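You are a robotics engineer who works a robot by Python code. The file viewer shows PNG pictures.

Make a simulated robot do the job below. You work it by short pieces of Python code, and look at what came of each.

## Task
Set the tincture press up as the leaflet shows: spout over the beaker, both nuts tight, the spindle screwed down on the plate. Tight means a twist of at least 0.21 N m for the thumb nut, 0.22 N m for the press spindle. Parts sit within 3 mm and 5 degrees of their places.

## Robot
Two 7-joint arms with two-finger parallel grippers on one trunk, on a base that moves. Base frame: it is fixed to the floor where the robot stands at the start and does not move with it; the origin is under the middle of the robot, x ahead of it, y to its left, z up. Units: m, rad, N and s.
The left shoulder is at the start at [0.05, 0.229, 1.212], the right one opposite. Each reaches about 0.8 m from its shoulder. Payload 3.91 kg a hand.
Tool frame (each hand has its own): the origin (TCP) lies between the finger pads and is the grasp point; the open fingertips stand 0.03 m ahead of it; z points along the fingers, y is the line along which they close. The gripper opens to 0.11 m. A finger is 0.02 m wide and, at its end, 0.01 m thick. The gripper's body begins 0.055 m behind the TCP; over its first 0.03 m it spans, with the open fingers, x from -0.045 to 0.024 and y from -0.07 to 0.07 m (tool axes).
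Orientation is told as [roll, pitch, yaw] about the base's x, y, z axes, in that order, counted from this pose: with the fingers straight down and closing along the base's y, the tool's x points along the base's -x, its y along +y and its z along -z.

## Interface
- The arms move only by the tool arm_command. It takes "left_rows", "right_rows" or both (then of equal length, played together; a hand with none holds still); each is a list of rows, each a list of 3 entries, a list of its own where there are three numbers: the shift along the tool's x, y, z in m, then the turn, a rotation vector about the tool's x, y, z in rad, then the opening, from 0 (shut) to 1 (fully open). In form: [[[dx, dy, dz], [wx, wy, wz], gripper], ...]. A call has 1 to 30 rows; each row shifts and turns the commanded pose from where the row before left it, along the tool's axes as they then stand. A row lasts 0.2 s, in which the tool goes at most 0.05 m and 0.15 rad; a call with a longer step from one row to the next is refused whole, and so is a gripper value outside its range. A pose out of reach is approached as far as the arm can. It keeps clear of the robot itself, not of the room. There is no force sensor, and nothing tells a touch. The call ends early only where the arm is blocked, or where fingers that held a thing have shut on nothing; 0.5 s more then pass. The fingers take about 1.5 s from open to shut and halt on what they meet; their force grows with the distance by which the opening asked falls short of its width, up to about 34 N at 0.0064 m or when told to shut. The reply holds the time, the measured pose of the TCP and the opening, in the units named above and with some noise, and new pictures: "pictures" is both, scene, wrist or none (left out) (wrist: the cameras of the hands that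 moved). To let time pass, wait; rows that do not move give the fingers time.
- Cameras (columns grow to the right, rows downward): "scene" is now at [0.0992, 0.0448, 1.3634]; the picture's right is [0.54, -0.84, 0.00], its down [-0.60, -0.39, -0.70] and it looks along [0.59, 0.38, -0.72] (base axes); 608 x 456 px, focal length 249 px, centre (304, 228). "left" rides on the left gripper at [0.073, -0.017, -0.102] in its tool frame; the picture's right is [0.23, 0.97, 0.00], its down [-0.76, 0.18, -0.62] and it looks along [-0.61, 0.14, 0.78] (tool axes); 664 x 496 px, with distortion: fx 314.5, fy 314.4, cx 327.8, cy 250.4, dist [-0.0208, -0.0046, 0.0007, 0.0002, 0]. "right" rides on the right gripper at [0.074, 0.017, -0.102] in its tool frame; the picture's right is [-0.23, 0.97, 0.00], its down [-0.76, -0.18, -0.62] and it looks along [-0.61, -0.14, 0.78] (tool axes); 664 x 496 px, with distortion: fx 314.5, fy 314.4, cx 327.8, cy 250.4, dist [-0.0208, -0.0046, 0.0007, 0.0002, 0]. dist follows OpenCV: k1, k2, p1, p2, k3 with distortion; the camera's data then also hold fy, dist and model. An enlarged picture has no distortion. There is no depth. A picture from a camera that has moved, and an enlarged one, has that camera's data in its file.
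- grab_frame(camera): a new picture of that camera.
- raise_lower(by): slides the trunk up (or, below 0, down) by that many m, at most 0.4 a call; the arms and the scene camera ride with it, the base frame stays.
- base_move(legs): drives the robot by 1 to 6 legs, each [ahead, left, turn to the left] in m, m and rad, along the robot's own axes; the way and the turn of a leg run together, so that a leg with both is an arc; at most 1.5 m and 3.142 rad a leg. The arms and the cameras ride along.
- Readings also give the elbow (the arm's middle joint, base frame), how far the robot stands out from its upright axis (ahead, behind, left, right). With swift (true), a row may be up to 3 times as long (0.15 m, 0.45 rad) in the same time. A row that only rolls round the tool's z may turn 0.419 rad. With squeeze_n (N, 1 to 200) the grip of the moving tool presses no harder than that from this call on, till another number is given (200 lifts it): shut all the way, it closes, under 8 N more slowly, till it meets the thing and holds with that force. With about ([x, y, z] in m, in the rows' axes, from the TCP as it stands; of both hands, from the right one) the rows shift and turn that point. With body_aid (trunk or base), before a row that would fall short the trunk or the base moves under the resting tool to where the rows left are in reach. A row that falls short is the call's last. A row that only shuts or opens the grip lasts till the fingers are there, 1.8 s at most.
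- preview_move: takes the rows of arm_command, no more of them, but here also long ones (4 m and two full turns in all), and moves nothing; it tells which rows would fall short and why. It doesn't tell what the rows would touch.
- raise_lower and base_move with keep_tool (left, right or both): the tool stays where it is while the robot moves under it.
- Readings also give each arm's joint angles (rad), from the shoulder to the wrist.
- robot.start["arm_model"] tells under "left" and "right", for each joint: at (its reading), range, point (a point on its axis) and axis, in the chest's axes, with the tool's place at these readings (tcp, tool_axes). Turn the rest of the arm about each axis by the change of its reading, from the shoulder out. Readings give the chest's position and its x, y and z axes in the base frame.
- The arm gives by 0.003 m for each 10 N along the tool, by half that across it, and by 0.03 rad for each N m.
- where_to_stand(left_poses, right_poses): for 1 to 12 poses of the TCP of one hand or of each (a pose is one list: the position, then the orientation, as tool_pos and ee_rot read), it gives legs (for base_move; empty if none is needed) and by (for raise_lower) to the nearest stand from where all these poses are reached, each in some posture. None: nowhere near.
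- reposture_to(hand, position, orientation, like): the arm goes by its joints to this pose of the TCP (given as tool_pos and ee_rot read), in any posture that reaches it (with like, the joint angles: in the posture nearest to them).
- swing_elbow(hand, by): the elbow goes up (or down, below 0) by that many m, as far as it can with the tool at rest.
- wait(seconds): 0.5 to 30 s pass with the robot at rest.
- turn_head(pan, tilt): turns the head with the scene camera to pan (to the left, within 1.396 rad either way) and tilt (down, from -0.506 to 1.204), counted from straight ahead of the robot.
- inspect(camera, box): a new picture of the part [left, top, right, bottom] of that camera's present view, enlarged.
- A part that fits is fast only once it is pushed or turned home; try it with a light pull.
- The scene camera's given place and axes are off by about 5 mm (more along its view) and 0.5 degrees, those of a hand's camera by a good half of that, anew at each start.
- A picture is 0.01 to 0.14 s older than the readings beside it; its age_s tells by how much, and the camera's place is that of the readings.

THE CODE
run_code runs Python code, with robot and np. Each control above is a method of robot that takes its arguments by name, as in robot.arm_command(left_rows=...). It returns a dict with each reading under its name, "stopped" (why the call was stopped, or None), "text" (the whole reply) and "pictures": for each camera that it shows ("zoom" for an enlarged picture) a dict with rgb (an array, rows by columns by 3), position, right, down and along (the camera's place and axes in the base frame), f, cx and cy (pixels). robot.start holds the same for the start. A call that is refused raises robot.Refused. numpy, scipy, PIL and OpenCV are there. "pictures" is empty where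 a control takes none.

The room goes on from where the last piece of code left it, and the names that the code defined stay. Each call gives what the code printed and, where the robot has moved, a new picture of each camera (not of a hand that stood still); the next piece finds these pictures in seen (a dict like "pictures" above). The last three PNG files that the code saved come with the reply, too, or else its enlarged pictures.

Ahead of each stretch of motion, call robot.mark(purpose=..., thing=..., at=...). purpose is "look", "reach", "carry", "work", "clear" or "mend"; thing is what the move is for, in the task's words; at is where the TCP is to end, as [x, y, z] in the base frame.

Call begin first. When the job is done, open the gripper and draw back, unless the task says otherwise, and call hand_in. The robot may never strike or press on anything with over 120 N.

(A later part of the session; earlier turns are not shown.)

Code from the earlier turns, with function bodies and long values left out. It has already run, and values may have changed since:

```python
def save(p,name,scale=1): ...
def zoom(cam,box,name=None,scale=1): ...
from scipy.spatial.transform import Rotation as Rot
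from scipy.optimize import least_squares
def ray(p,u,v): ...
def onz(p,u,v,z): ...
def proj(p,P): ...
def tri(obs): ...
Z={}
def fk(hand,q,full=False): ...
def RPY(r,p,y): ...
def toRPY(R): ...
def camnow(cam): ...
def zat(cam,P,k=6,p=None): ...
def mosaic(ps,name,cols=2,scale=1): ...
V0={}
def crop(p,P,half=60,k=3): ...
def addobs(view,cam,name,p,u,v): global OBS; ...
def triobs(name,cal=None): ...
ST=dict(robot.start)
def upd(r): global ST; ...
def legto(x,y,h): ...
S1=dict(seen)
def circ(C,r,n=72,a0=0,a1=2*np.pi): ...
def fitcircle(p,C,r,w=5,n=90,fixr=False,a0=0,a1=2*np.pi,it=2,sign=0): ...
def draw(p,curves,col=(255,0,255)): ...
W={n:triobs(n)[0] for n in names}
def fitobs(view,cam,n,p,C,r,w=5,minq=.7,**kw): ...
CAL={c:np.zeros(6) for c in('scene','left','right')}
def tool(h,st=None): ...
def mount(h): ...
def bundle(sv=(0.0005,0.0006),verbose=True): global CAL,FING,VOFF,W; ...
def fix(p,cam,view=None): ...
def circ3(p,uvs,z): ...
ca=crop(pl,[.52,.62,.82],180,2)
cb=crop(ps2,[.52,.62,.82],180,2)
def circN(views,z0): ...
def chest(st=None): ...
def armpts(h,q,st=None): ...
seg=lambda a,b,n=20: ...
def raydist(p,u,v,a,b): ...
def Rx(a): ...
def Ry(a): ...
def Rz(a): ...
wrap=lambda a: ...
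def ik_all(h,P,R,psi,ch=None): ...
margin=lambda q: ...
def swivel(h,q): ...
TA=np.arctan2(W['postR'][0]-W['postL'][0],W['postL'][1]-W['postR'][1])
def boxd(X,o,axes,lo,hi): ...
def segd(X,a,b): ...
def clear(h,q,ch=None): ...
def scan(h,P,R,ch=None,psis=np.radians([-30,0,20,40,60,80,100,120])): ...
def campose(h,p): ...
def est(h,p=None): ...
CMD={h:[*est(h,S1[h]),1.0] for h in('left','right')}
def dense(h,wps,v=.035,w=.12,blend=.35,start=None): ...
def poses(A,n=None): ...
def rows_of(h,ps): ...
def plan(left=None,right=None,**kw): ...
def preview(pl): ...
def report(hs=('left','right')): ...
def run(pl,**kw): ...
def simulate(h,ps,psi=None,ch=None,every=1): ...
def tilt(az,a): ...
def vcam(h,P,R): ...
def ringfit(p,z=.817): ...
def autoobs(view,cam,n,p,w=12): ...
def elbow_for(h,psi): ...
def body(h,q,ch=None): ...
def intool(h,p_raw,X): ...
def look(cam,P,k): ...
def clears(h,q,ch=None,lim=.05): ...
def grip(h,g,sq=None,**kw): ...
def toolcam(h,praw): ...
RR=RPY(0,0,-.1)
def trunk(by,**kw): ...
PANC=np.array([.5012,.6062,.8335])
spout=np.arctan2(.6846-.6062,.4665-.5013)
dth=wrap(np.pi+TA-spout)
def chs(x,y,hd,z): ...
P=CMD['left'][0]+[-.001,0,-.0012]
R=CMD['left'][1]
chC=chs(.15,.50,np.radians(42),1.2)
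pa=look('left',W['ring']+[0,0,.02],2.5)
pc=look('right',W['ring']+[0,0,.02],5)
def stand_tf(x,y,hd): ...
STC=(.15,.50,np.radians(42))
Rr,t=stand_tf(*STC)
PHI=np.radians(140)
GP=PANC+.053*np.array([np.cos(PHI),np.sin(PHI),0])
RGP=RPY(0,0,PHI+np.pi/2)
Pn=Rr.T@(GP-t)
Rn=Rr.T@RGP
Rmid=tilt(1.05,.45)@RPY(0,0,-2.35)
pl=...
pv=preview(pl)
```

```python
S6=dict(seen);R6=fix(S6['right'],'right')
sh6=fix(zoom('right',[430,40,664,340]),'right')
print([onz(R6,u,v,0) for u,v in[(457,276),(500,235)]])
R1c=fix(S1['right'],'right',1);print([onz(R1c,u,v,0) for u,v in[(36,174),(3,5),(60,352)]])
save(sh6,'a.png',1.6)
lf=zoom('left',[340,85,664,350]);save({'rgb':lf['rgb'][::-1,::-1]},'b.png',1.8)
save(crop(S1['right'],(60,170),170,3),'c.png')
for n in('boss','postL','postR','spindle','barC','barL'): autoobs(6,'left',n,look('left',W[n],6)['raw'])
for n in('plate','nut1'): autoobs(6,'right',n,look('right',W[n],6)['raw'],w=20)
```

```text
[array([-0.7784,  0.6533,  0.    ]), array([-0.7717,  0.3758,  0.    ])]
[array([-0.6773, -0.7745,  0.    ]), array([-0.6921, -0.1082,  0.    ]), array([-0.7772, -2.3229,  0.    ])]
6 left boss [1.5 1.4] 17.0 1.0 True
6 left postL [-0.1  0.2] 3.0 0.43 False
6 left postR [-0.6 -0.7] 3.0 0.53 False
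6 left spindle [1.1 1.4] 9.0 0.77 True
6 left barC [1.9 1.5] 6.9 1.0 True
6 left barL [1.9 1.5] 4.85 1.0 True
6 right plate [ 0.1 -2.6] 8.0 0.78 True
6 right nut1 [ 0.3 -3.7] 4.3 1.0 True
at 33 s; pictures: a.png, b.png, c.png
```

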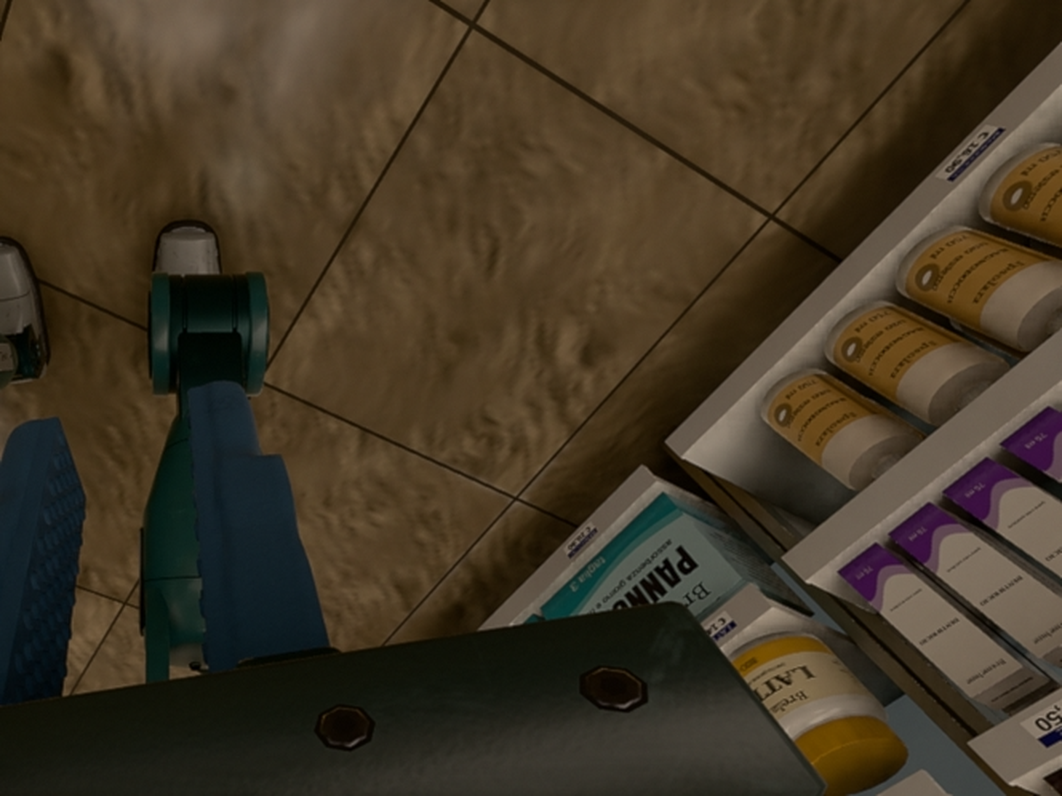

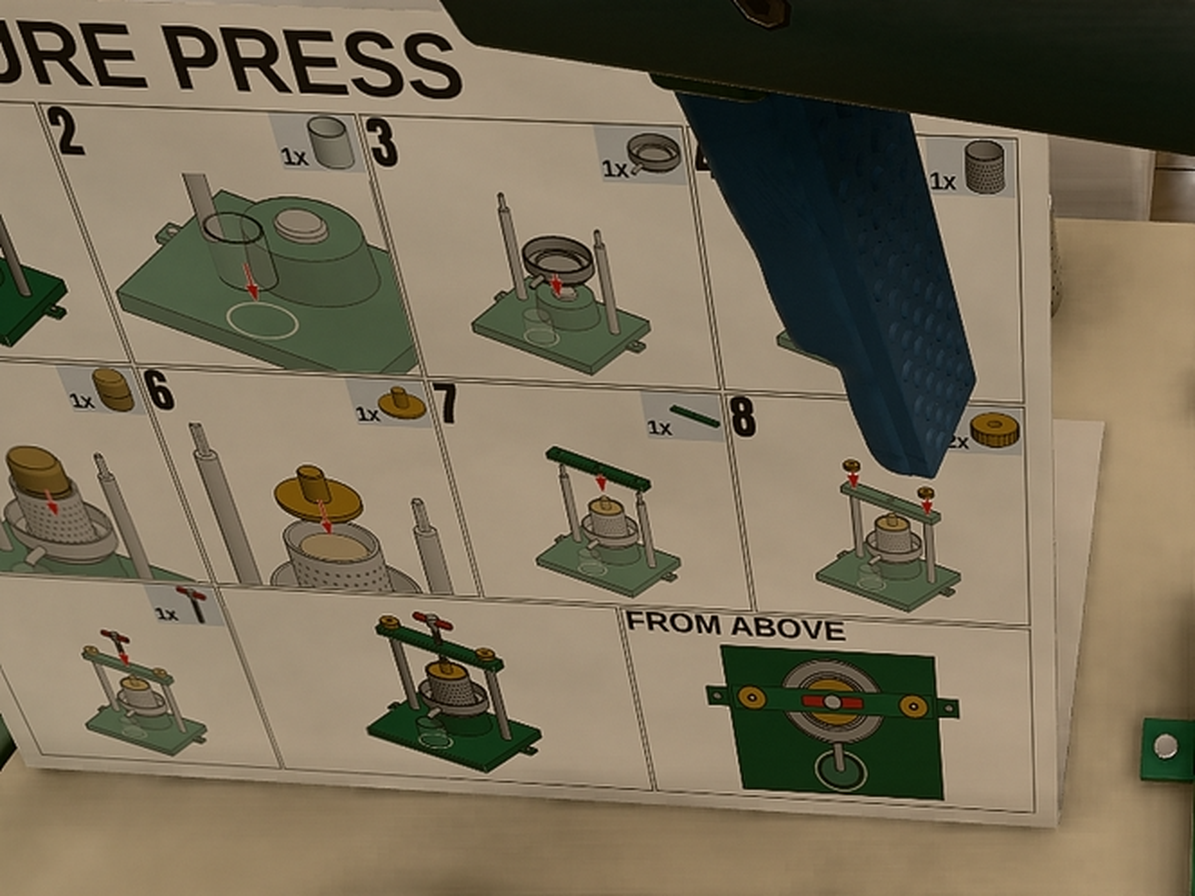

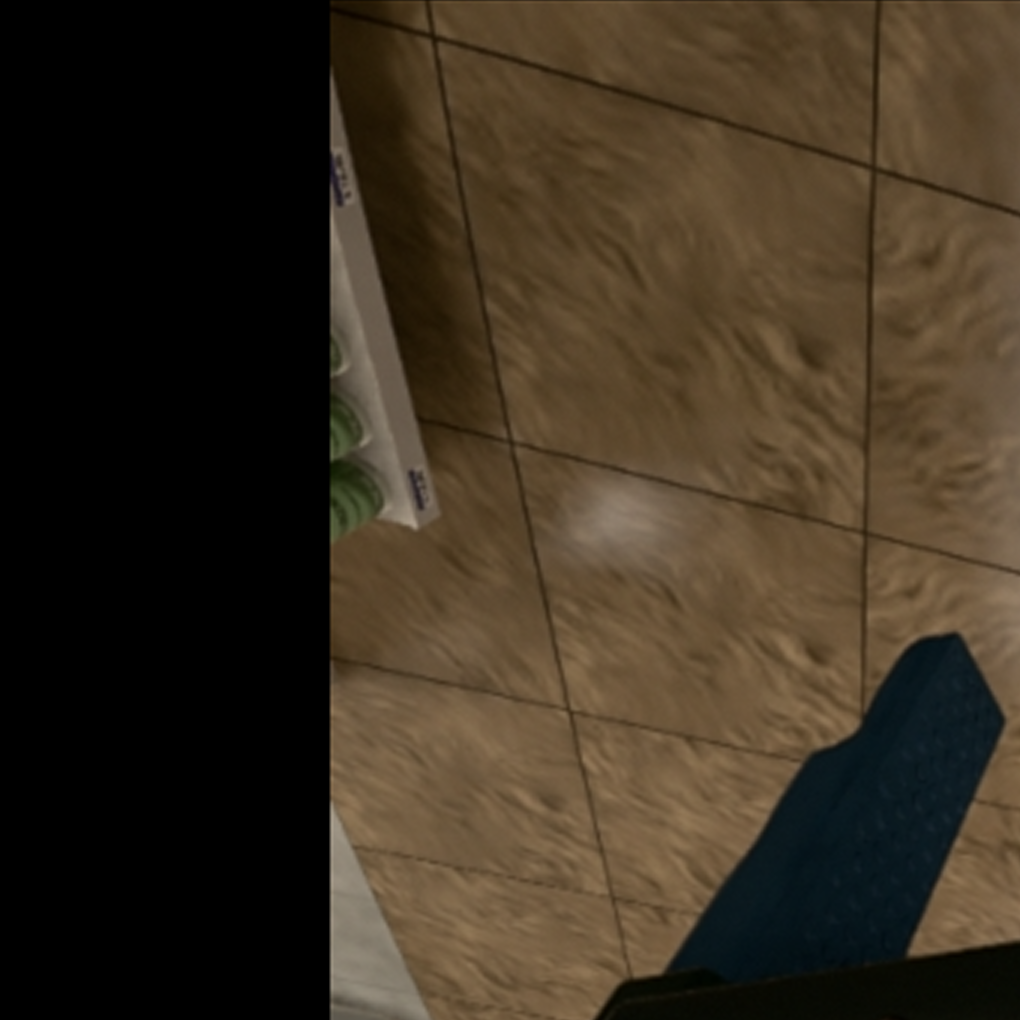

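```python
# check sweep
c0,Rc0=chest();h0=np.arctan2(Rc0[1,0],Rc0[0,0])
for s_ in np.linspace(0,1,9):
    ch=chs(c0[0]+(STC[0]-c0[0])*s_+.012*np.sin(np.pi*s_),c0[1]+(STC[1]-c0[1])*s_,h0+(STC[2]-h0)*s_,c0[2])
    print(round(s_,2),clear('left',ST['left_joint angles'],ch),clear('right',ST['right_joint angles'],ch))
def base_to(x,y,hd,**kw):
    c0,Rc0=chest();ST['robot x, y, heading']=[c0[0],c0[1],np.arctan2(Rc0[1,0],Rc0[0,0])]
    leg=legto(x,y,hd);r=upd(robot.base_move(legs=[leg],**kw));c1,Rc1=chest();print(leg,r['stopped'],r['robot x, y, heading'])
    Rr=Rz(np.arctan2(Rc1[1,0],Rc1[0,0])-np.arctan2(Rc0[1,0],Rc0[0,0]))
    for h in CMD:
        if kw.get('keep_tool') not in(h,'both'): CMD[h][0]=c1+Rr@(CMD[h][0]-c0);CMD[h][1]=Rr@CMD[h][1]
    report();return r
robot.mark(purpose='reach',thing='drip pan with the spout',at=[.461,.640,.85])
r=base_to(*STC)
```

```text
0.0 (0.167, 'body', 'postL') (0.357, 'body', 'postR')
0.12 (0.159, 'body', 'leaflet') (0.286, 'cam', 'postR')
0.25 (0.156, 'body', 'leaflet') (0.209, 'cam', 'postR')
0.38 (0.168, 'body', 'leaflet') (0.168, 'cam', 'postR')
0.5 (0.198, 'body', 'leaflet') (0.119, 'cam', 'postL')
0.62 (0.252, 'body', 'leaflet') (0.123, 'cam', 'postL')
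0.75 (0.327, 'body', 'leaflet') (0.156, 'body', 'postL')
0.88 (0.418, 'body', 'leaflet') (0.155, 'upper', 'postL')
1.0 (0.507, 'body', 'leaflet') (0.143, 'upper', 'leaflet')
[-0.005170858530562397, 0.06074693964405755, 1.7065124076152132] None [0.1483, 0.5008, 0.724]
left pos [0.1804 0.9574 1.1315] rpy [-0.001, -0.004, 1.591] w 0.0684 | err mm [ 0.4 -2.2  2.2] mrad [ 4.  -0.9 -4.2]
    q [-0.183, 1.958, 0.461, 2.187, 2.026, -1.552, 1.607] psi 77 elbow [-0.1199, 0.9452, 1.3198] (0.502, 'body', 'leaflet') chest [0.1505, 0.5005, 1.1985] t 37.6
right pos [0.4653 0.6349 1.0192] rpy [0.001, 0.004, -2.277] w 0.0238 | err mm [ 2.8 -2.1 -0.1] mrad [ 2.4 -3.4  3.2]
    q [1.682, 0.668, -1.642, 2.243, -1.506, 1.517, 1.426] psi 85 elbow [0.649, 0.3957, 1.226] (0.143, 'upper', 'leaflet') chest [0.1505, 0.5005, 1.1985] t 37.6
at 38 s; pictures: scene, right, left
```

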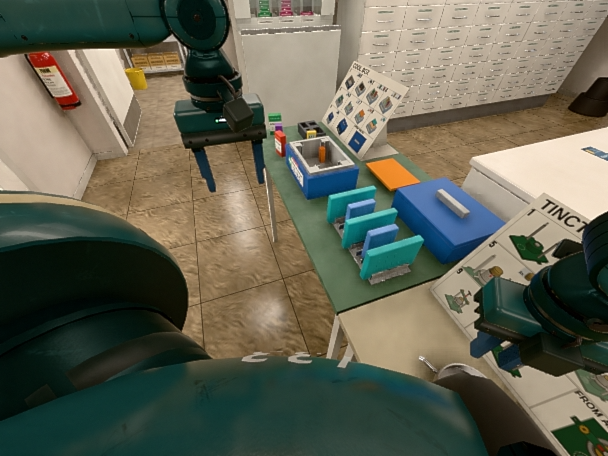

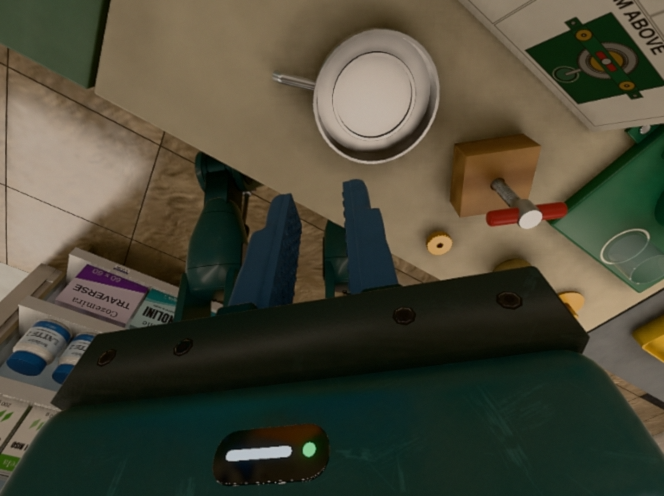

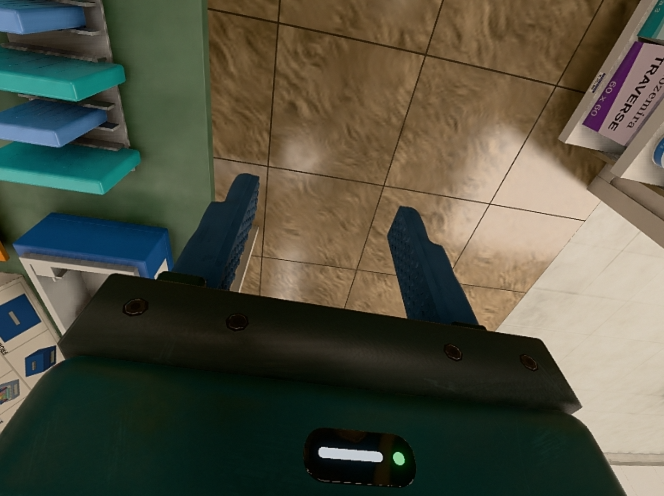

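```python
for n in('spindle','nut1'): autoobs(7,'right',n,look('right',W[n],6)['raw'],w=20)
bundle(sv=(.0006,.0008))
for k,v in VOFF.items(): print(k,np.round(v*1e3,2))
p7=fix(zoom('right',[255,15,455,175]),'right',7)
pm=fix(S6['left'],'left',6)
save(draw(p7,[circ(PANC,.055,60),circ(PANC-[0,0,.016],.0375,60)]),'a.png',2)
lf=zoom('right',[515,5,645,105]);save({'rgb':lf['rgb']},'b.png',1.5)
```

```text
7 right spindle [-0.6  0.8] 9.0 1.0 True
7 right nut1 [-0.8  0.6] 4.3 1.0 True
cost 35.276625936793046 nobs 78 rms mrad 0.12447741128586735 finger [0.0097 0.0557 0.0291] 0.5797021453421396
scene [-2.  -0.2 -4.5  2.7  1.4 -4.6] [0.6 0.7 0.9 0.9 0.9 0.8]
left [ 0.4 -1.5 -9.1 -1.2 -0.2  2.5] [0.2 0.4 0.6 0.8 0.8 0.7]
right [ 3.5  0.6 -6.5  2.6 -2.8 -1.9] [0.2 0.4 0.6 0.7 0.7 0.7]
barC [0.8533 0.2644 0.8163] [0.4 0.4 0.7]
barL [0.8262 0.345  0.8163] [0.4 0.3 0.7]
barR [0.8804 0.1839 0.8163] [0.5 0.4 0.7]
boss [0.6547 0.245  0.8667] [0.3 0.3 0.6]
nut1 [0.423  0.4269 0.8156] [0.3 0.3 0.6]
nut2 [0.7627 0.3192 0.8155] [0.4 0.3 0.6]
plate [0.4541 0.1767 0.8308] [0.3 0.3 0.6]
postL [0.6488 0.3298 1.0137] [0.3 0.3 0.6]
postR [0.6605 0.1603 1.0138] [0.3 0.3 0.6]
ring [0.563  0.2386 0.8191] [0.3 0.3 0.6]
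spindle [0.5182 0.4566 0.9031] [0.3 0.3 0.6]
tabL [0.6462 0.3668 0.8092] [0.4 0.3 0.7]
tabR [0.6632 0.1235 0.8092] [0.5 0.4 0.7]
('0', 'left') [ 0.38 -0.12  0.16 -0.36  0.06  0.48]
('0', 'right') [-0.31  0.02  0.27 -0.39 -0.4  -0.38]
('0', 'scene') [ 0.06 -0.39  0.36 -0.09 -0.1   0.05]
('1', 'left') [-0.03  0.41 -0.97 -0.71  0.33 -0.77]
('1', 'right') [ 0.78  0.2  -0.07 -0.34  0.65  0.26]
('1', 'scene') [-0.16  0.28 -0.39  0.25  0.06 -0.12]
('2', 'left') [ 0.52  0.17  0.09 -0.11  0.18 -0.01]
('2', 'right') [-0.44  0.64  0.52  0.85 -0.77  1.02]
('4', 'left') [ 0.11 -0.8  -0.7   0.66 -0.    0.33]
('5', 'left') [ 0.21  0.41  0.09 -0.13  0.07  0.02]
('5', 'right') [-0.32  0.22  0.06 -0.2  -0.25 -0.15]
('5', 'scene') [ 0.06  0.09 -0.02 -0.11  0.06 -0.01]
('6', 'left') [-0.87 -0.77 -0.1   0.76 -0.54  0.07]
('6', 'right') [-0.15  1.73  0.22 -0.61  0.09 -0.59]
('7', 'right') [ 0.48 -0.13  0.05  0.34  0.37  0.02]
at 38 s; pictures: a.png, b.png
```

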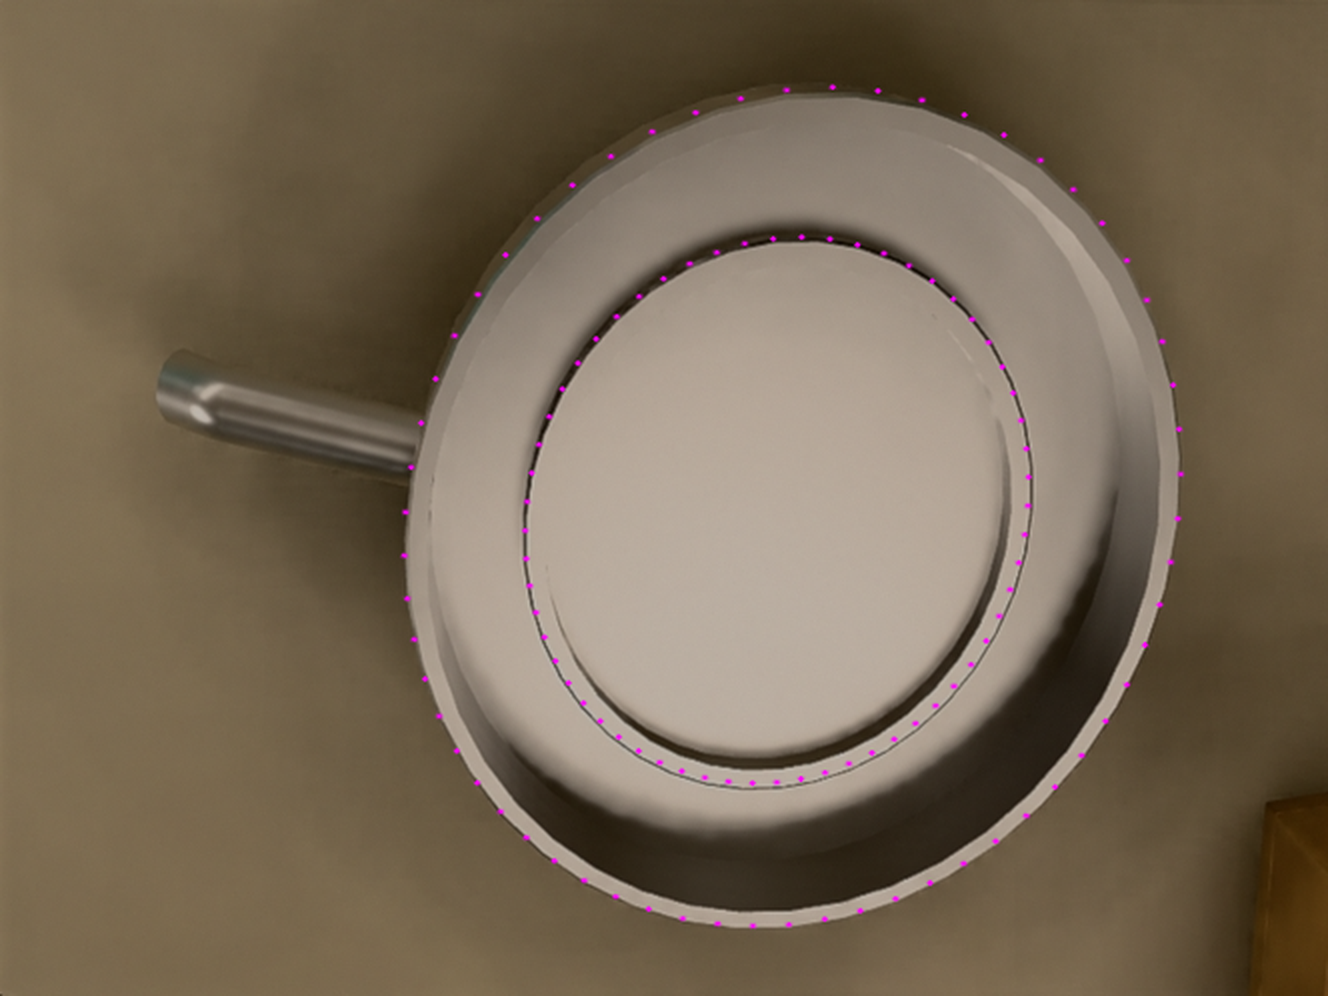

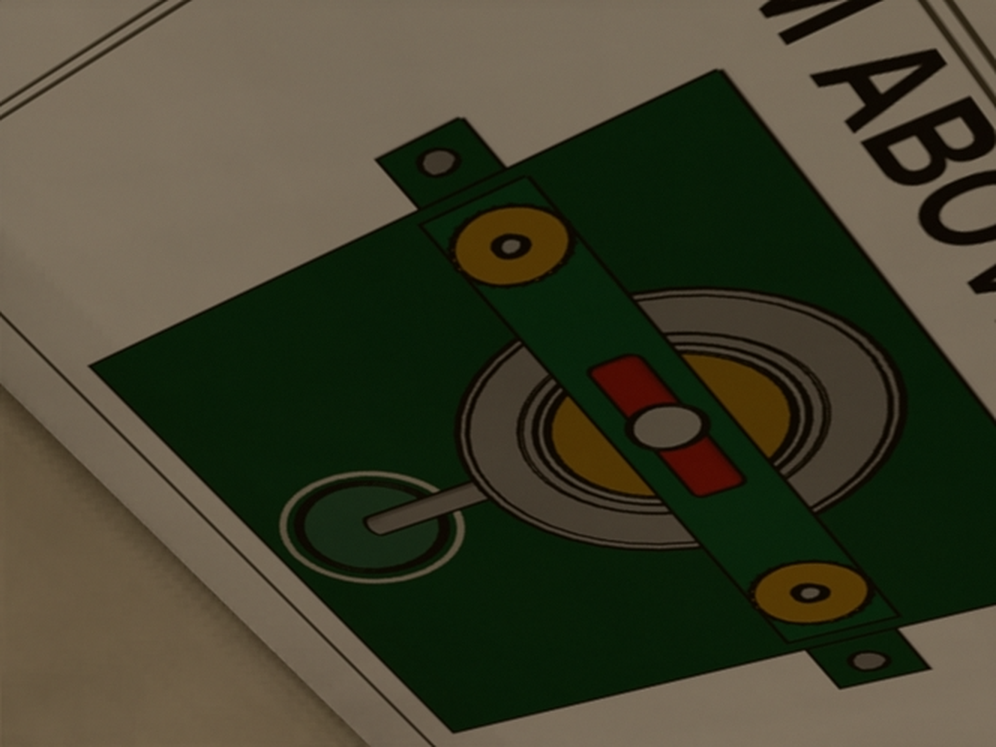

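```python
def oncyl(p,u,v,C,r,far=True):
    o,d=ray(p,u,v);oo=o[:2]-np.array(C)[:2];a=d[:2]@d[:2];b=2*oo@d[:2];c=oo@oo-r*r;s=(-b+(1 if far else -1)*np.sqrt(b*b-4*a*c))/(2*a);return o+s*d
pl0=fix(Z['l_pan'],'left',0); ps0=fix(V0['scene','pan'],'scene',0)
def recam(cr,p):
    q=dict(cr);q.update({k:p[k] for k in('position','right','down','along')});return q
ca2,cb2=recam(ca,pl0),recam(cb,ps0)
print('rim',circN([(p7,np.array([(1180,450),(760,928),(1080,760),(500,808),(405,555)])/2),(ca2,[(395,79),(583,250),(305,498),(113,330)]),(cb2,[(856-720,410),(1100-720,260),(1258-720,355),(1020-720,511)])],.83))
print('ring',circN([(p7,np.array([(800,241),(1031,480),(755,788),(528,540),(935,712)])/2),(ca2,[(360,125),(490,245),(305,408),(178,295)]),(cb2,[(934-720,440),(1095-720,339),(1209-720,410)])],.82))
print('rim inner',circ3(p7,np.array([(760,911),(1160,450),(1068,745),(512,795)])/2,.8335))
print('floor',oncyl(p7,380,416,PANC,.0526),oncyl(p7,380,377.5,PANC,.0352),oncyl(p7,380,384,PANC,.0352))
print('floor L',oncyl(ca2,305,445,PANC,.0526),oncyl(ca2,305,383,PANC,.0352),oncyl(ca2,305,398,PANC,.0352))
print('outer bottom',oncyl(ca2,380,42,PANC,.055,False),oncyl(cb2,1030-720,572,PANC,.055,False))
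K=tri([(ca2,697,211),(cb2,784-720,394),(p7,207/2,398/2)]);print(K,np.degrees(np.arctan2(*(K[0]-PANC)[[1,0]])))
print([onz(p7,u/2,v/2,.8175) for u,v in[(230,370),(225,441),(415,411),(408,483)]])
```

```text
rim (array([0.5008, 0.6058, 0.8342, 0.0546]), np.float64(0.0004446956341692884))
ring (array([0.5009, 0.6059, 0.8183, 0.0376]), np.float64(0.0006064832729206146))
rim inner (array([0.5011, 0.6059, 0.8335]), np.float64(0.05204345992998258))
floor [0.4615 0.5716 0.7986] [0.4738 0.5841 0.8108] [0.4734 0.5847 0.8171]
floor L [0.5516 0.6212 0.8105] [0.5353 0.615  0.8085] [0.5356 0.6135 0.8162]
outer bottom [0.4469 0.5972 0.8106] [0.4545 0.5771 0.8123]
(array([0.466 , 0.6842, 0.818 ]), [0.0003, 0.0002, 0.0001]) 114.28289320957795
[array([0.4709, 0.6833, 0.8175]), array([0.4627, 0.6791, 0.8175]), array([0.4824, 0.659 , 0.8175]), array([0.474 , 0.6544, 0.8175])]
at 38 s; pictures: none, as the robot has not moved
```

```python
def truepose(h,pf):
    """tool pose from a corrected camera picture"""
    t,Rm=mount(h);e=CAL[h];R=np.stack([pf['right'],pf['down'],pf['along']],1)@(Rm@Rot.from_rotvec(e[3:]).as_matrix()).T
    return pf['position']-R@(t+Rm@e[:3]),R
P,R=truepose('right',p7);print(P,toRPY(R),CMD['right'][0],toRPY(CMD['right'][1]))
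CMD['right'][0]=(2*P+tool('right')[0])/3; CMD['right'][1]=RPY(0,0,-2.278)
PANC=np.array([.5009,.6058,.834]);PHI=wrap(-2.278-np.pi/2);er=np.array([np.cos(PHI),np.sin(PHI),0]);RGP=CMD['right'][1]
def go(h,wps,**kw):
    rk={k:kw.pop(k) for k in list(kw) if k in('squeeze_n',)}
    pl=plan(**{h:wps},**kw);pv=preview(pl);print(pv)
    if not pv[1].startswith('every'): raise RuntimeError('preview')
    r=run(pl,**rk)
    if r['stopped']: raise RuntimeError('stopped')
    return r
G=PANC+.0545*er;G[2]=.853
r=go('right',[(G+[0,0,.06],RGP,.17),(G,RGP,.17,.02)])
p=look('right',PANC+.015*er,2);C,rr,q=fitcircle(p,PANC,.0546,5);print(C,rr,q,truepose('right',p)[0]-C)
save(draw(p,[circ(C,rr,60),circ(C-[0,0,.016],.0376,60)]),'a.png',2)
```

```text
[0.4659 0.636  1.0198] [ 0.0026  0.0028 -2.2764] [0.4625 0.637  1.0193] [ 0.      0.     -2.2802]
(10, 'every row is in reach')
right pos [0.4576 0.6416 0.8527] rpy [0.001, 0.004, -2.277] w 0.0207 | err mm [-1.9  0.4 -0.3] mrad [ 2.4 -3.4  1. ]
    q [1.363, 0.578, -1.902, 2.087, -1.96, 1.283, 1.454] psi 85 elbow [0.6353, 0.4205, 1.1356] (0.087, 'upper', 'leaflet') chest [0.1498, 0.5001, 1.1968] t 39.9
[0.5008 0.6063 0.834 ] 0.05384198425526128 0.4666666666666667 [-0.0425  0.0371  0.0195]
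at 40 s; pictures: scene, right, a.png
```

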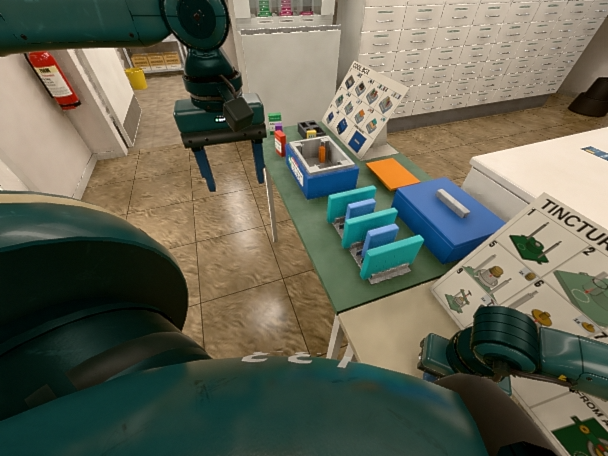

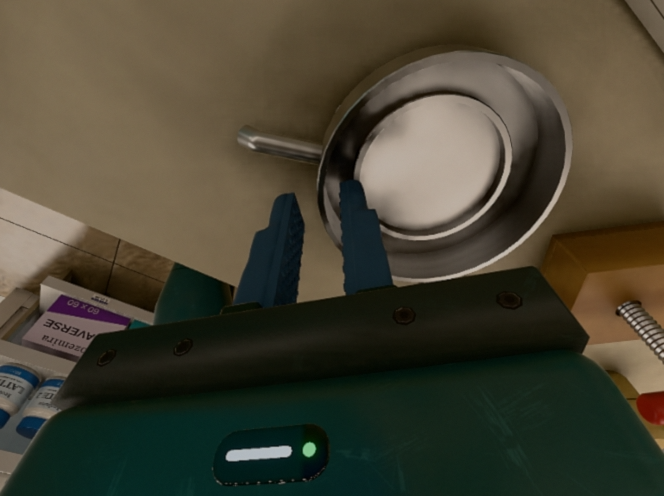

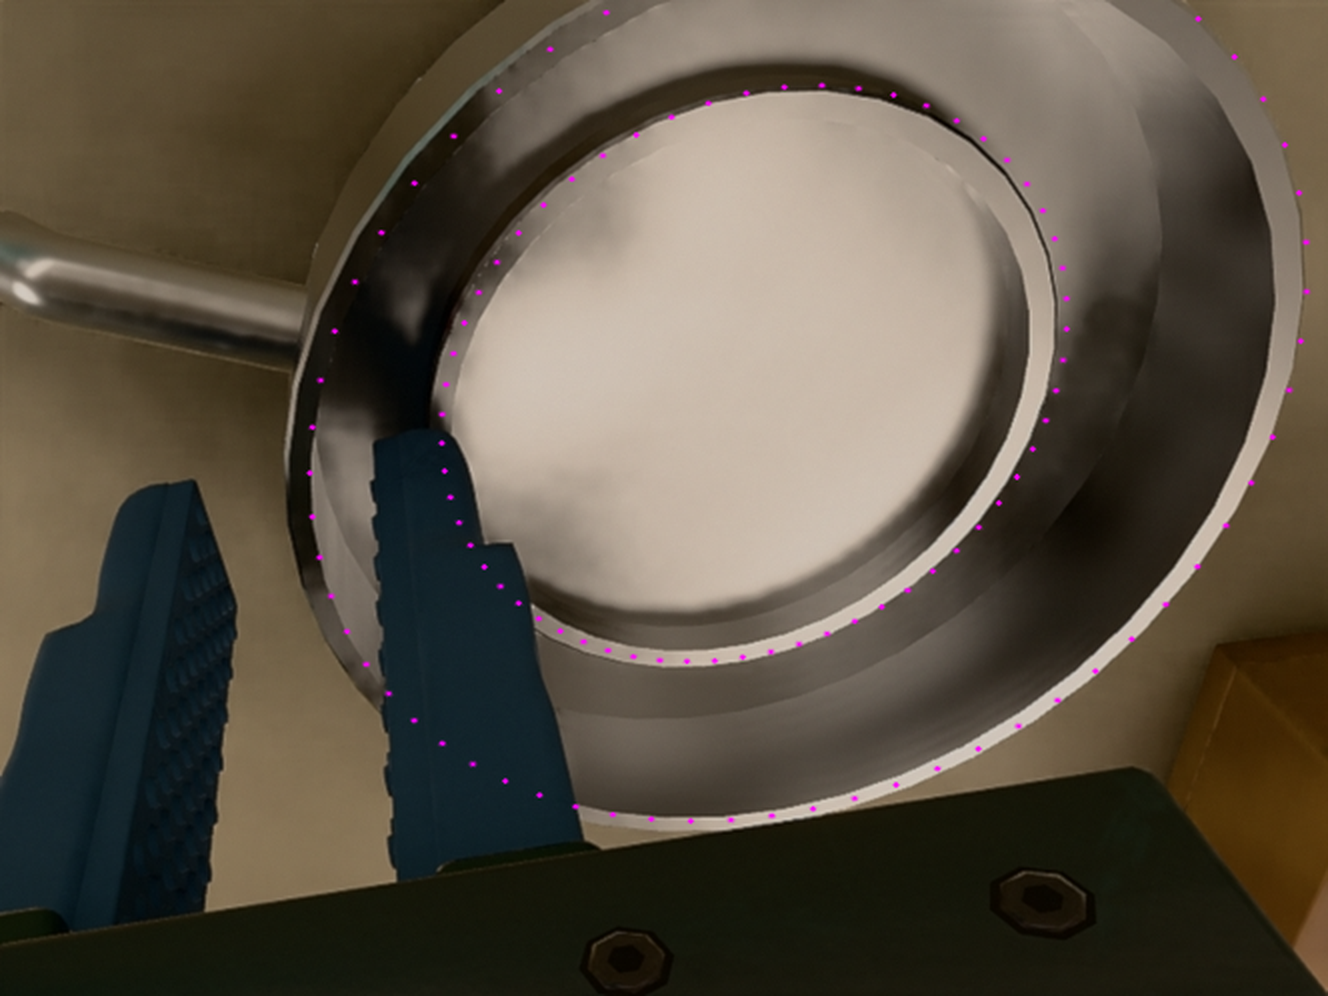

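```python
def posefit(pt,sets,x0,tiltsig=1.,free=()):
    """sets: list of (radius, dz, pixel list). x = centre xyz, tilt rx, ry"""
    def res(x):
        Rm=Rot.from_rotvec([x[3],x[4],0]).as_matrix();n=Rm[:,2];out=[]
        for r,dz,uvs in sets:
            C=x[:3]+n*dz
            for u,v in uvs:
                o,d=ray(pt,u,v);X=o+d*((C-o)@n)/(d@n);out.append(np.linalg.norm(X-C)-r)
        return np.r_[np.array(out)/2e-4,x[3:5]/tiltsig]
    o=least_squares(res,x0,x_scale=1e-3,loss='soft_l1');sd=np.sqrt(np.diag(np.linalg.inv(o.jac.T@o.jac)))
    print('fit',o.x,'sd',sd,'res mm',np.round(o.fun[:-2]*.2,1));return o.x
pt=toolcam('right',p['raw'])
sets=[(.0548,0,np.array([(1305,265),(1200,572),(700,831),(1000,745),(286,500),(330,650),(400,165)])/2),(.0522,0,np.array([(1273,250),(700,815),(311,480),(1000,726)])/2),(.0376,-.016,np.array([(800,91),(1056,330),(690,666),(900,590),(432,410)])/2),(.035,-.016,np.array([(1029,320),(690,650)])/2),(.0522,-.022,np.array([(1161,240),(680,718),(900,665)])/2)]
x=posefit(pt,sets,[0,.056,-.02,0,0])
for uv in[(375,442),(440,430),(467,475),(483,545),(514,545)]:
    o,d=ray(pt,uv[0]/2,uv[1]/2);print(o+d*(-.0097-o[0])/d[0])
```

```text
fit [ 0.0009  0.0545 -0.0192  0.0182 -0.0105] sd [0.0002 0.0002 0.0004 0.0079 0.0064] res mm [ 0.1  0.4  0.2  0.2  0.1  0.5 -0.   0.  -0.3 -0.3 -0.2  0.   0.   0.1 -0.7 -0.2 -0.3 -0.2 -0.5 -0.1  1.6]
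[-0.0097  0.0115 -0.0283]
[-0.0097  0.0194 -0.0278]
[-0.0097  0.0215 -0.0156]
[-0.0097  0.0219 -0.0005]
[-0.0097  0.0249  0.0006]
at 40 s; pictures: none, as the robot has not moved
```

```python
P=CMD['right'][0].copy()
r=run({'right':[(P+.0005*er-[0,0,.001],RGP,.11),(P+.001*er-[0,0,.003],RGP,.11),(P+.001*er-[0,0,.005],RGP,.11),(P+.001*er-[0,0,.007],RGP,.11),(P+.0007*er-[0,0,.008],RGP,.11)]},squeeze_n=200)
r=grip('right',0.)
p=fix(zoom('right',[225,25,585,300]),'right');PW0=p
save(p,'a.png',2)
```

```text
right pos [0.4579 0.6426 0.8458] rpy [0.001, 0.004, -2.277] w 0.0119 | err mm [-1.   0.9  0.8] mrad [ 2.4 -3.4  1. ]
    q [1.349, 0.574, -1.909, 2.075, -1.976, 1.274, 1.452] psi 85 elbow [0.6361, 0.4203, 1.1296] (0.085, 'upper', 'leaflet') chest [0.1498, 0.5, 1.1967] t 41.2
right pos [0.458  0.6426 0.8457] rpy [0.001, 0.004, -2.277] w 0.0037 | err mm [-0.9  0.9  0.7] mrad [ 2.4 -3.4  1. ]
    q [1.349, 0.576, -1.911, 2.075, -1.976, 1.274, 1.45] psi 85 elbow [0.6361, 0.4203, 1.1296] (0.085, 'upper', 'leaflet') chest [0.1499, 0.5, 1.1967] t 41.8
at 42 s; pictures: scene, right, a.png
```

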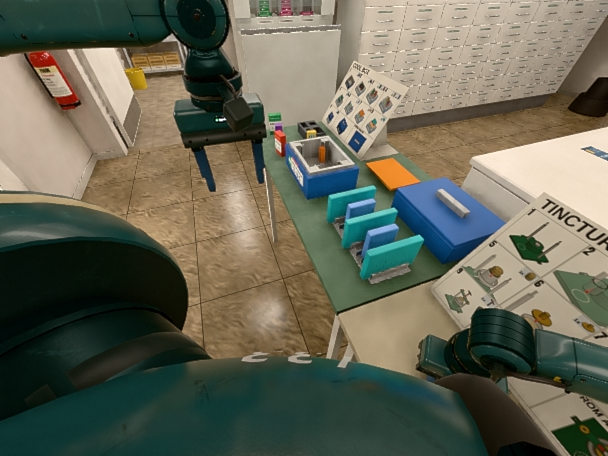

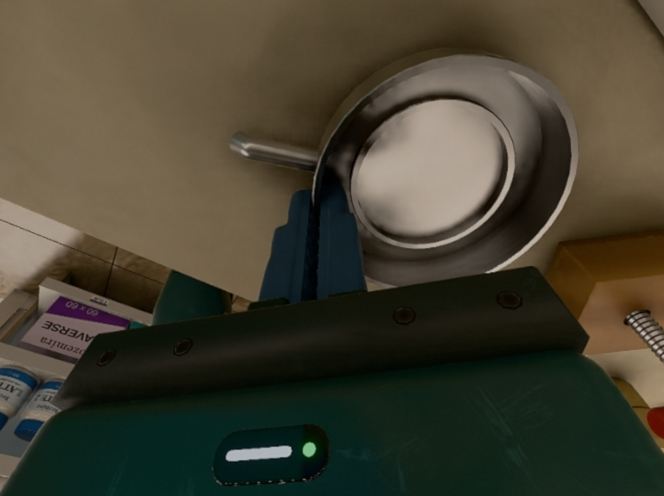

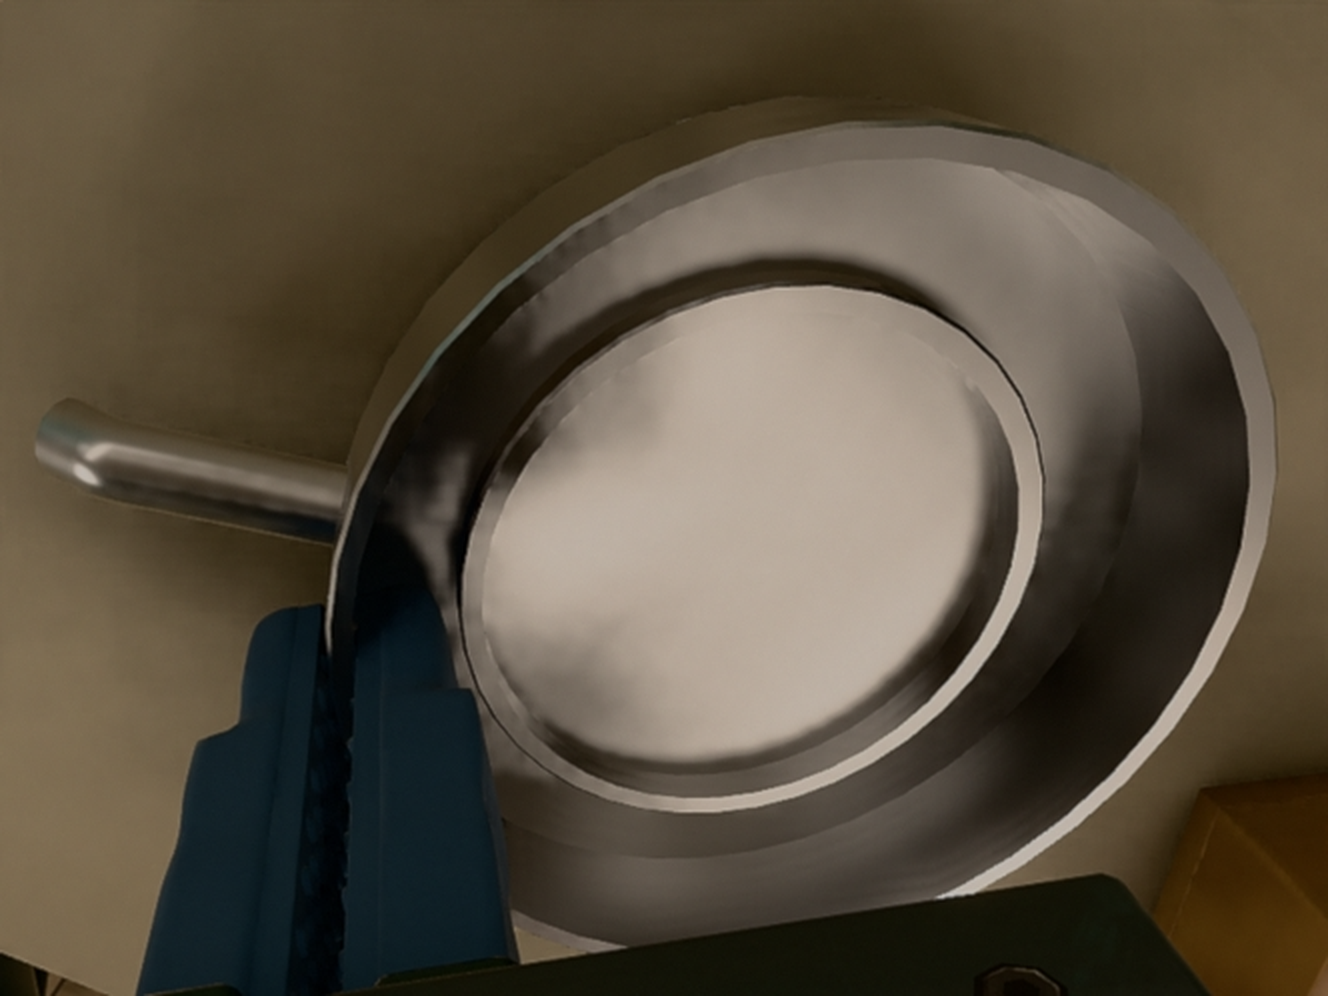

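```python
pt=toolcam('right',PW0)
sets=[(.0549,0,np.array([(1278,440),(1200,690),(1050,848),(900,124),(640,188),(440,352),(327,620),(570,932)])/2),(.0521,0,np.array([(1249,450),(1050,829),(1200,655),(900,158),(600,250)])/2),(.0374,-.016,np.array([(810,286),(1043,490),(700,813),(900,744),(463,590),(560,380)])/2),(.0348,-.016,np.array([(1018,490),(700,798),(483,610)])/2)]
xp0=posefit(pt,sets,[0,.054,-.012,0,0])
robot.mark(purpose='carry',thing='drip pan with the spout',at=[.608,.219,.904])
r=go('right',[(CMD['right'][0]+[0,0,.03],RGP,0.)],v=.015)
PW1=fix(zoom('right',[225,25,585,300]),'right')
def pancurves(x,n=60):
    Rm=Rot.from_rotvec([x[3],x[4],0]).as_matrix();return [x[:3]+circ([0,0,dz],r,n)@Rm.T for r,dz in((.0549,0),(.0521,0),(.0374,-.016))]
save(draw(toolcam('right',PW1),pancurves(xp0)),'a.png',2)
```

```text
fit [ 0.0008  0.0529 -0.012   0.0054 -0.006 ] sd [0.0001 0.0001 0.0003 0.0073 0.0045] res mm [ 0.  -0.3  0.1 -0.1  0.1 -0.2  0.1 -2.8  0.  -0.  -0.   0.  -0.3  0.2  0.2  0.4  0.1  0.1  1.1 -0.   0.1 -0. ]
(5, 'every row is in reach')
right pos [0.4596 0.6404 0.8761] rpy [-0.003, 0.003, -2.276] w 0.0034 | err mm [ 0.7 -1.3  1.1] mrad [4.2 0.3 2. ]
    q [1.4, 0.599, -1.866, 2.129, -1.909, 1.319, 1.45] psi 86 elbow [0.6389, 0.4138, 1.1439] (0.09, 'upper', 'leaflet') chest [0.15, 0.5001, 1.1967] t 43.1
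at 43 s; pictures: scene, right, a.png
```

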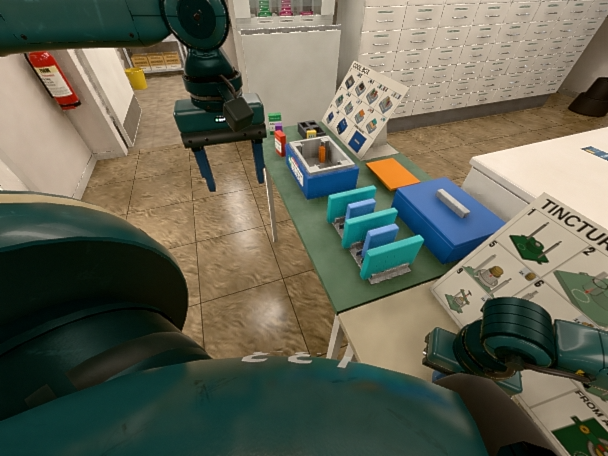

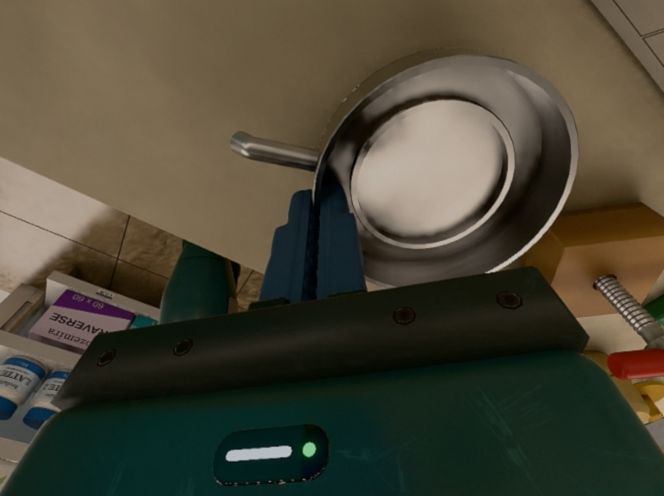

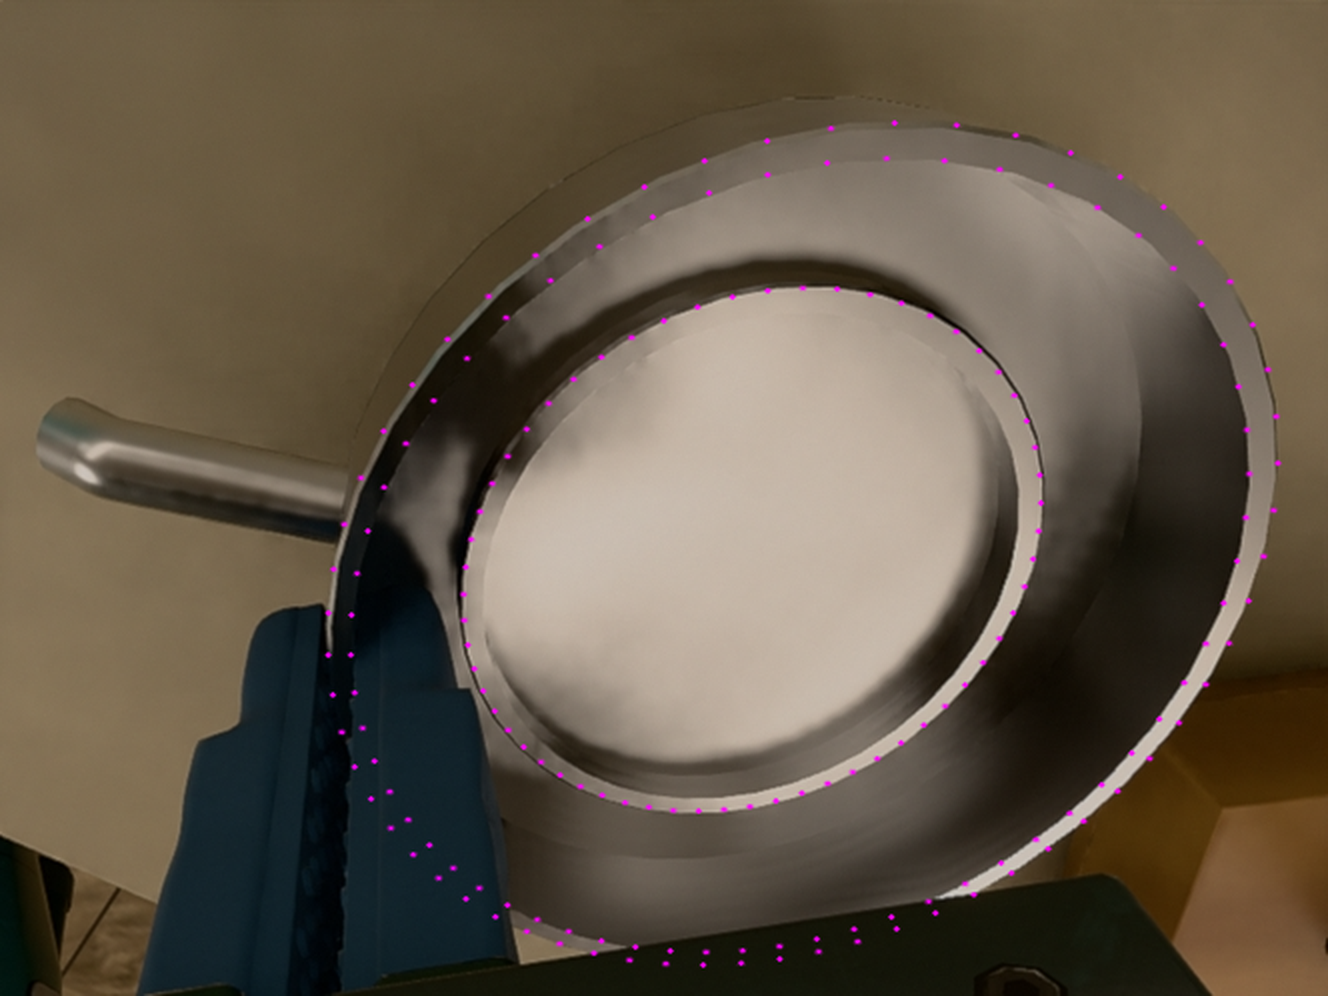

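```python
pt=toolcam('right',PW1);E=np.array([onz(pt,u/2,v/2,-.0275) for u,v in[(135,422),(120,504),(345,466),(335,543)]]);print(E)
m=(E[0]+E[1])/2-xp0[:3];sp=np.arctan2(m[1],m[0]);print(np.degrees(sp),np.degrees(wrap(sp-2.277)))
YP=wrap(np.pi+TA-sp);RP=RPY(0,0,YP);print(YP)
GP=W['boss']-Rz(YP)@np.array([xp0[0],xp0[1],0]);GP[2]=.8587+(.8457-.8005);print(GP)
wps=[([.475,.625,.99],RGP,0.),([.565,.50,1.10],RPY(0,0,-1.95)),([.60,.33,1.11],RPY(0,0,-1.4)),([GP[0],GP[1],1.10],RP),([GP[0],GP[1],1.03],RP)]
pl=plan(right=wps,v=.035,blend=.5);print(preview(pl));simulate('right',pl['right'],every=3)
for P,R,g in pl['right'][8:]:
    c=P+R@np.array([0,.053,.045]);print(np.round(c,3),round(np.linalg.norm((c-W['postL'])[:2])-.063,3))
```

```text
[[-0.0388 -0.0182 -0.0275]
 [-0.0295 -0.0238 -0.0275]
 [-0.0278  0.0053 -0.0275]
 [-0.0182  0.0015 -0.0275]]
-115.30629805737058 114.23121199134093
-1.0606962200450365
[0.6082 0.2199 0.9039]
(24, 'every row is in reach')
0 [0.459 0.641 0.877] [ 1.4   0.6  -1.86  2.13 -1.9   1.32  1.45] 0.39 (0.09, 'upper', 'leaflet')
3 [0.468 0.633 0.936] [ 1.52  0.67 -1.78  2.22 -1.75  1.41  1.42] 0.3 (0.108, 'upper', 'leaflet')
6 [0.497 0.594 1.016] [ 1.7   0.87 -1.67  2.31 -1.51  1.51  1.22] 0.2 (0.146, 'upper', 'postL')
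9 [0.544 0.528 1.075] [ 2.03  1.17 -1.8   2.35 -1.31  1.59  0.76] 0.17 (0.161, 'body', 'leaflet')
12 [0.577 0.443 1.103] [-3.08  1.35 -2.89  2.36 -1.2   1.63  0.17] -1.93 (0.153, 'body', 'leaflet')
15 [0.596 0.345 1.108] [-2.1   1.12  2.37  2.33 -1.19  1.64 -0.56] -0.95 (0.142, 'body', 'postL')
18 [0.606 0.249 1.099] [-1.9   0.87  2.07  2.23 -1.26  1.63 -1.25] -0.75 (0.138, 'body', 'postL')
21 [0.608 0.22  1.041] [-1.75  0.84  1.77  2.22 -1.44  1.55 -1.43] -0.6 (0.081, 'body', 'postR')
23 [0.608 0.22  1.03 ] [-1.73  0.84  1.72  2.23 -1.47  1.53 -1.43] -0.58 (0.072, 'body', 'postR')
[0.575 0.525 1.011] 0.145
[0.592 0.505 1.03 ] 0.121
[0.607 0.484 1.045] 0.096
[0.62  0.459 1.054] 0.07
[0.629 0.433 1.058] 0.042
[0.636 0.406 1.06 ] 0.014
[0.643 0.378 1.062] -0.014
[0.649 0.351 1.063] -0.042
[0.652 0.323 1.063] -0.056
[0.654 0.296 1.06 ] -0.028
[0.654 0.27  1.054] -0.003
[0.654 0.253 1.039] 0.014
[0.654 0.247 1.016] 0.02
[0.654 0.246 0.996] 0.021
[0.654 0.246 0.987] 0.021
[0.654 0.246 0.985] 0.021
at 43 s; pictures: scene
```

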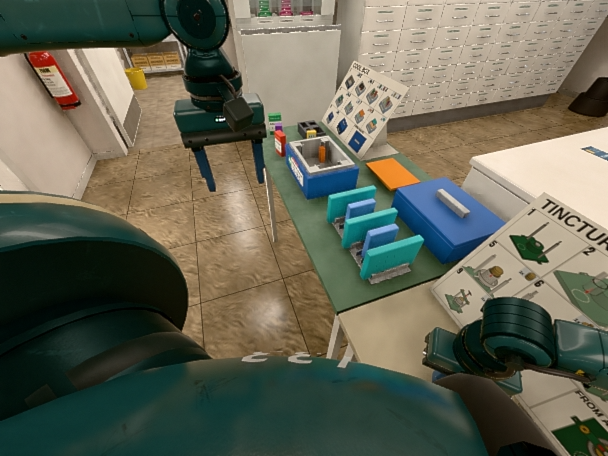

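```python
wps[-1]=([GP[0],GP[1],1.0],RP)
print(preview(plan(right=wps+[([GP[0],GP[1],.90],RP,None,.03)],v=.038,blend=.5)))
r=go('right',wps+[([GP[0],GP[1],.925],RP,None,.025)],v=.038,blend=.5)
PW2=fix(zoom('right',[225,25,585,300]),'right')
save(draw(toolcam('right',PW2),pancurves(xp0)),'a.png',1.5)
```

```text
(26, 'every row is in reach')
(26, 'every row is in reach')
right pos [0.6072 0.2202 0.9231] rpy [0.005, -0.006, -1.055] w 0.0034 | err mm [-1.   0.3 -1.9] mrad [-2.8 -7.3  5.7]
    q [1.454, 2.239, -1.824, 2.203, -1.726, 1.246, -1.382] psi 77 elbow [0.3764, 0.0523, 1.212] (0.027, 'body', 'postR') chest [0.1502, 0.5003, 1.1957] t 48.7
at 49 s; pictures: scene, right, a.png
```

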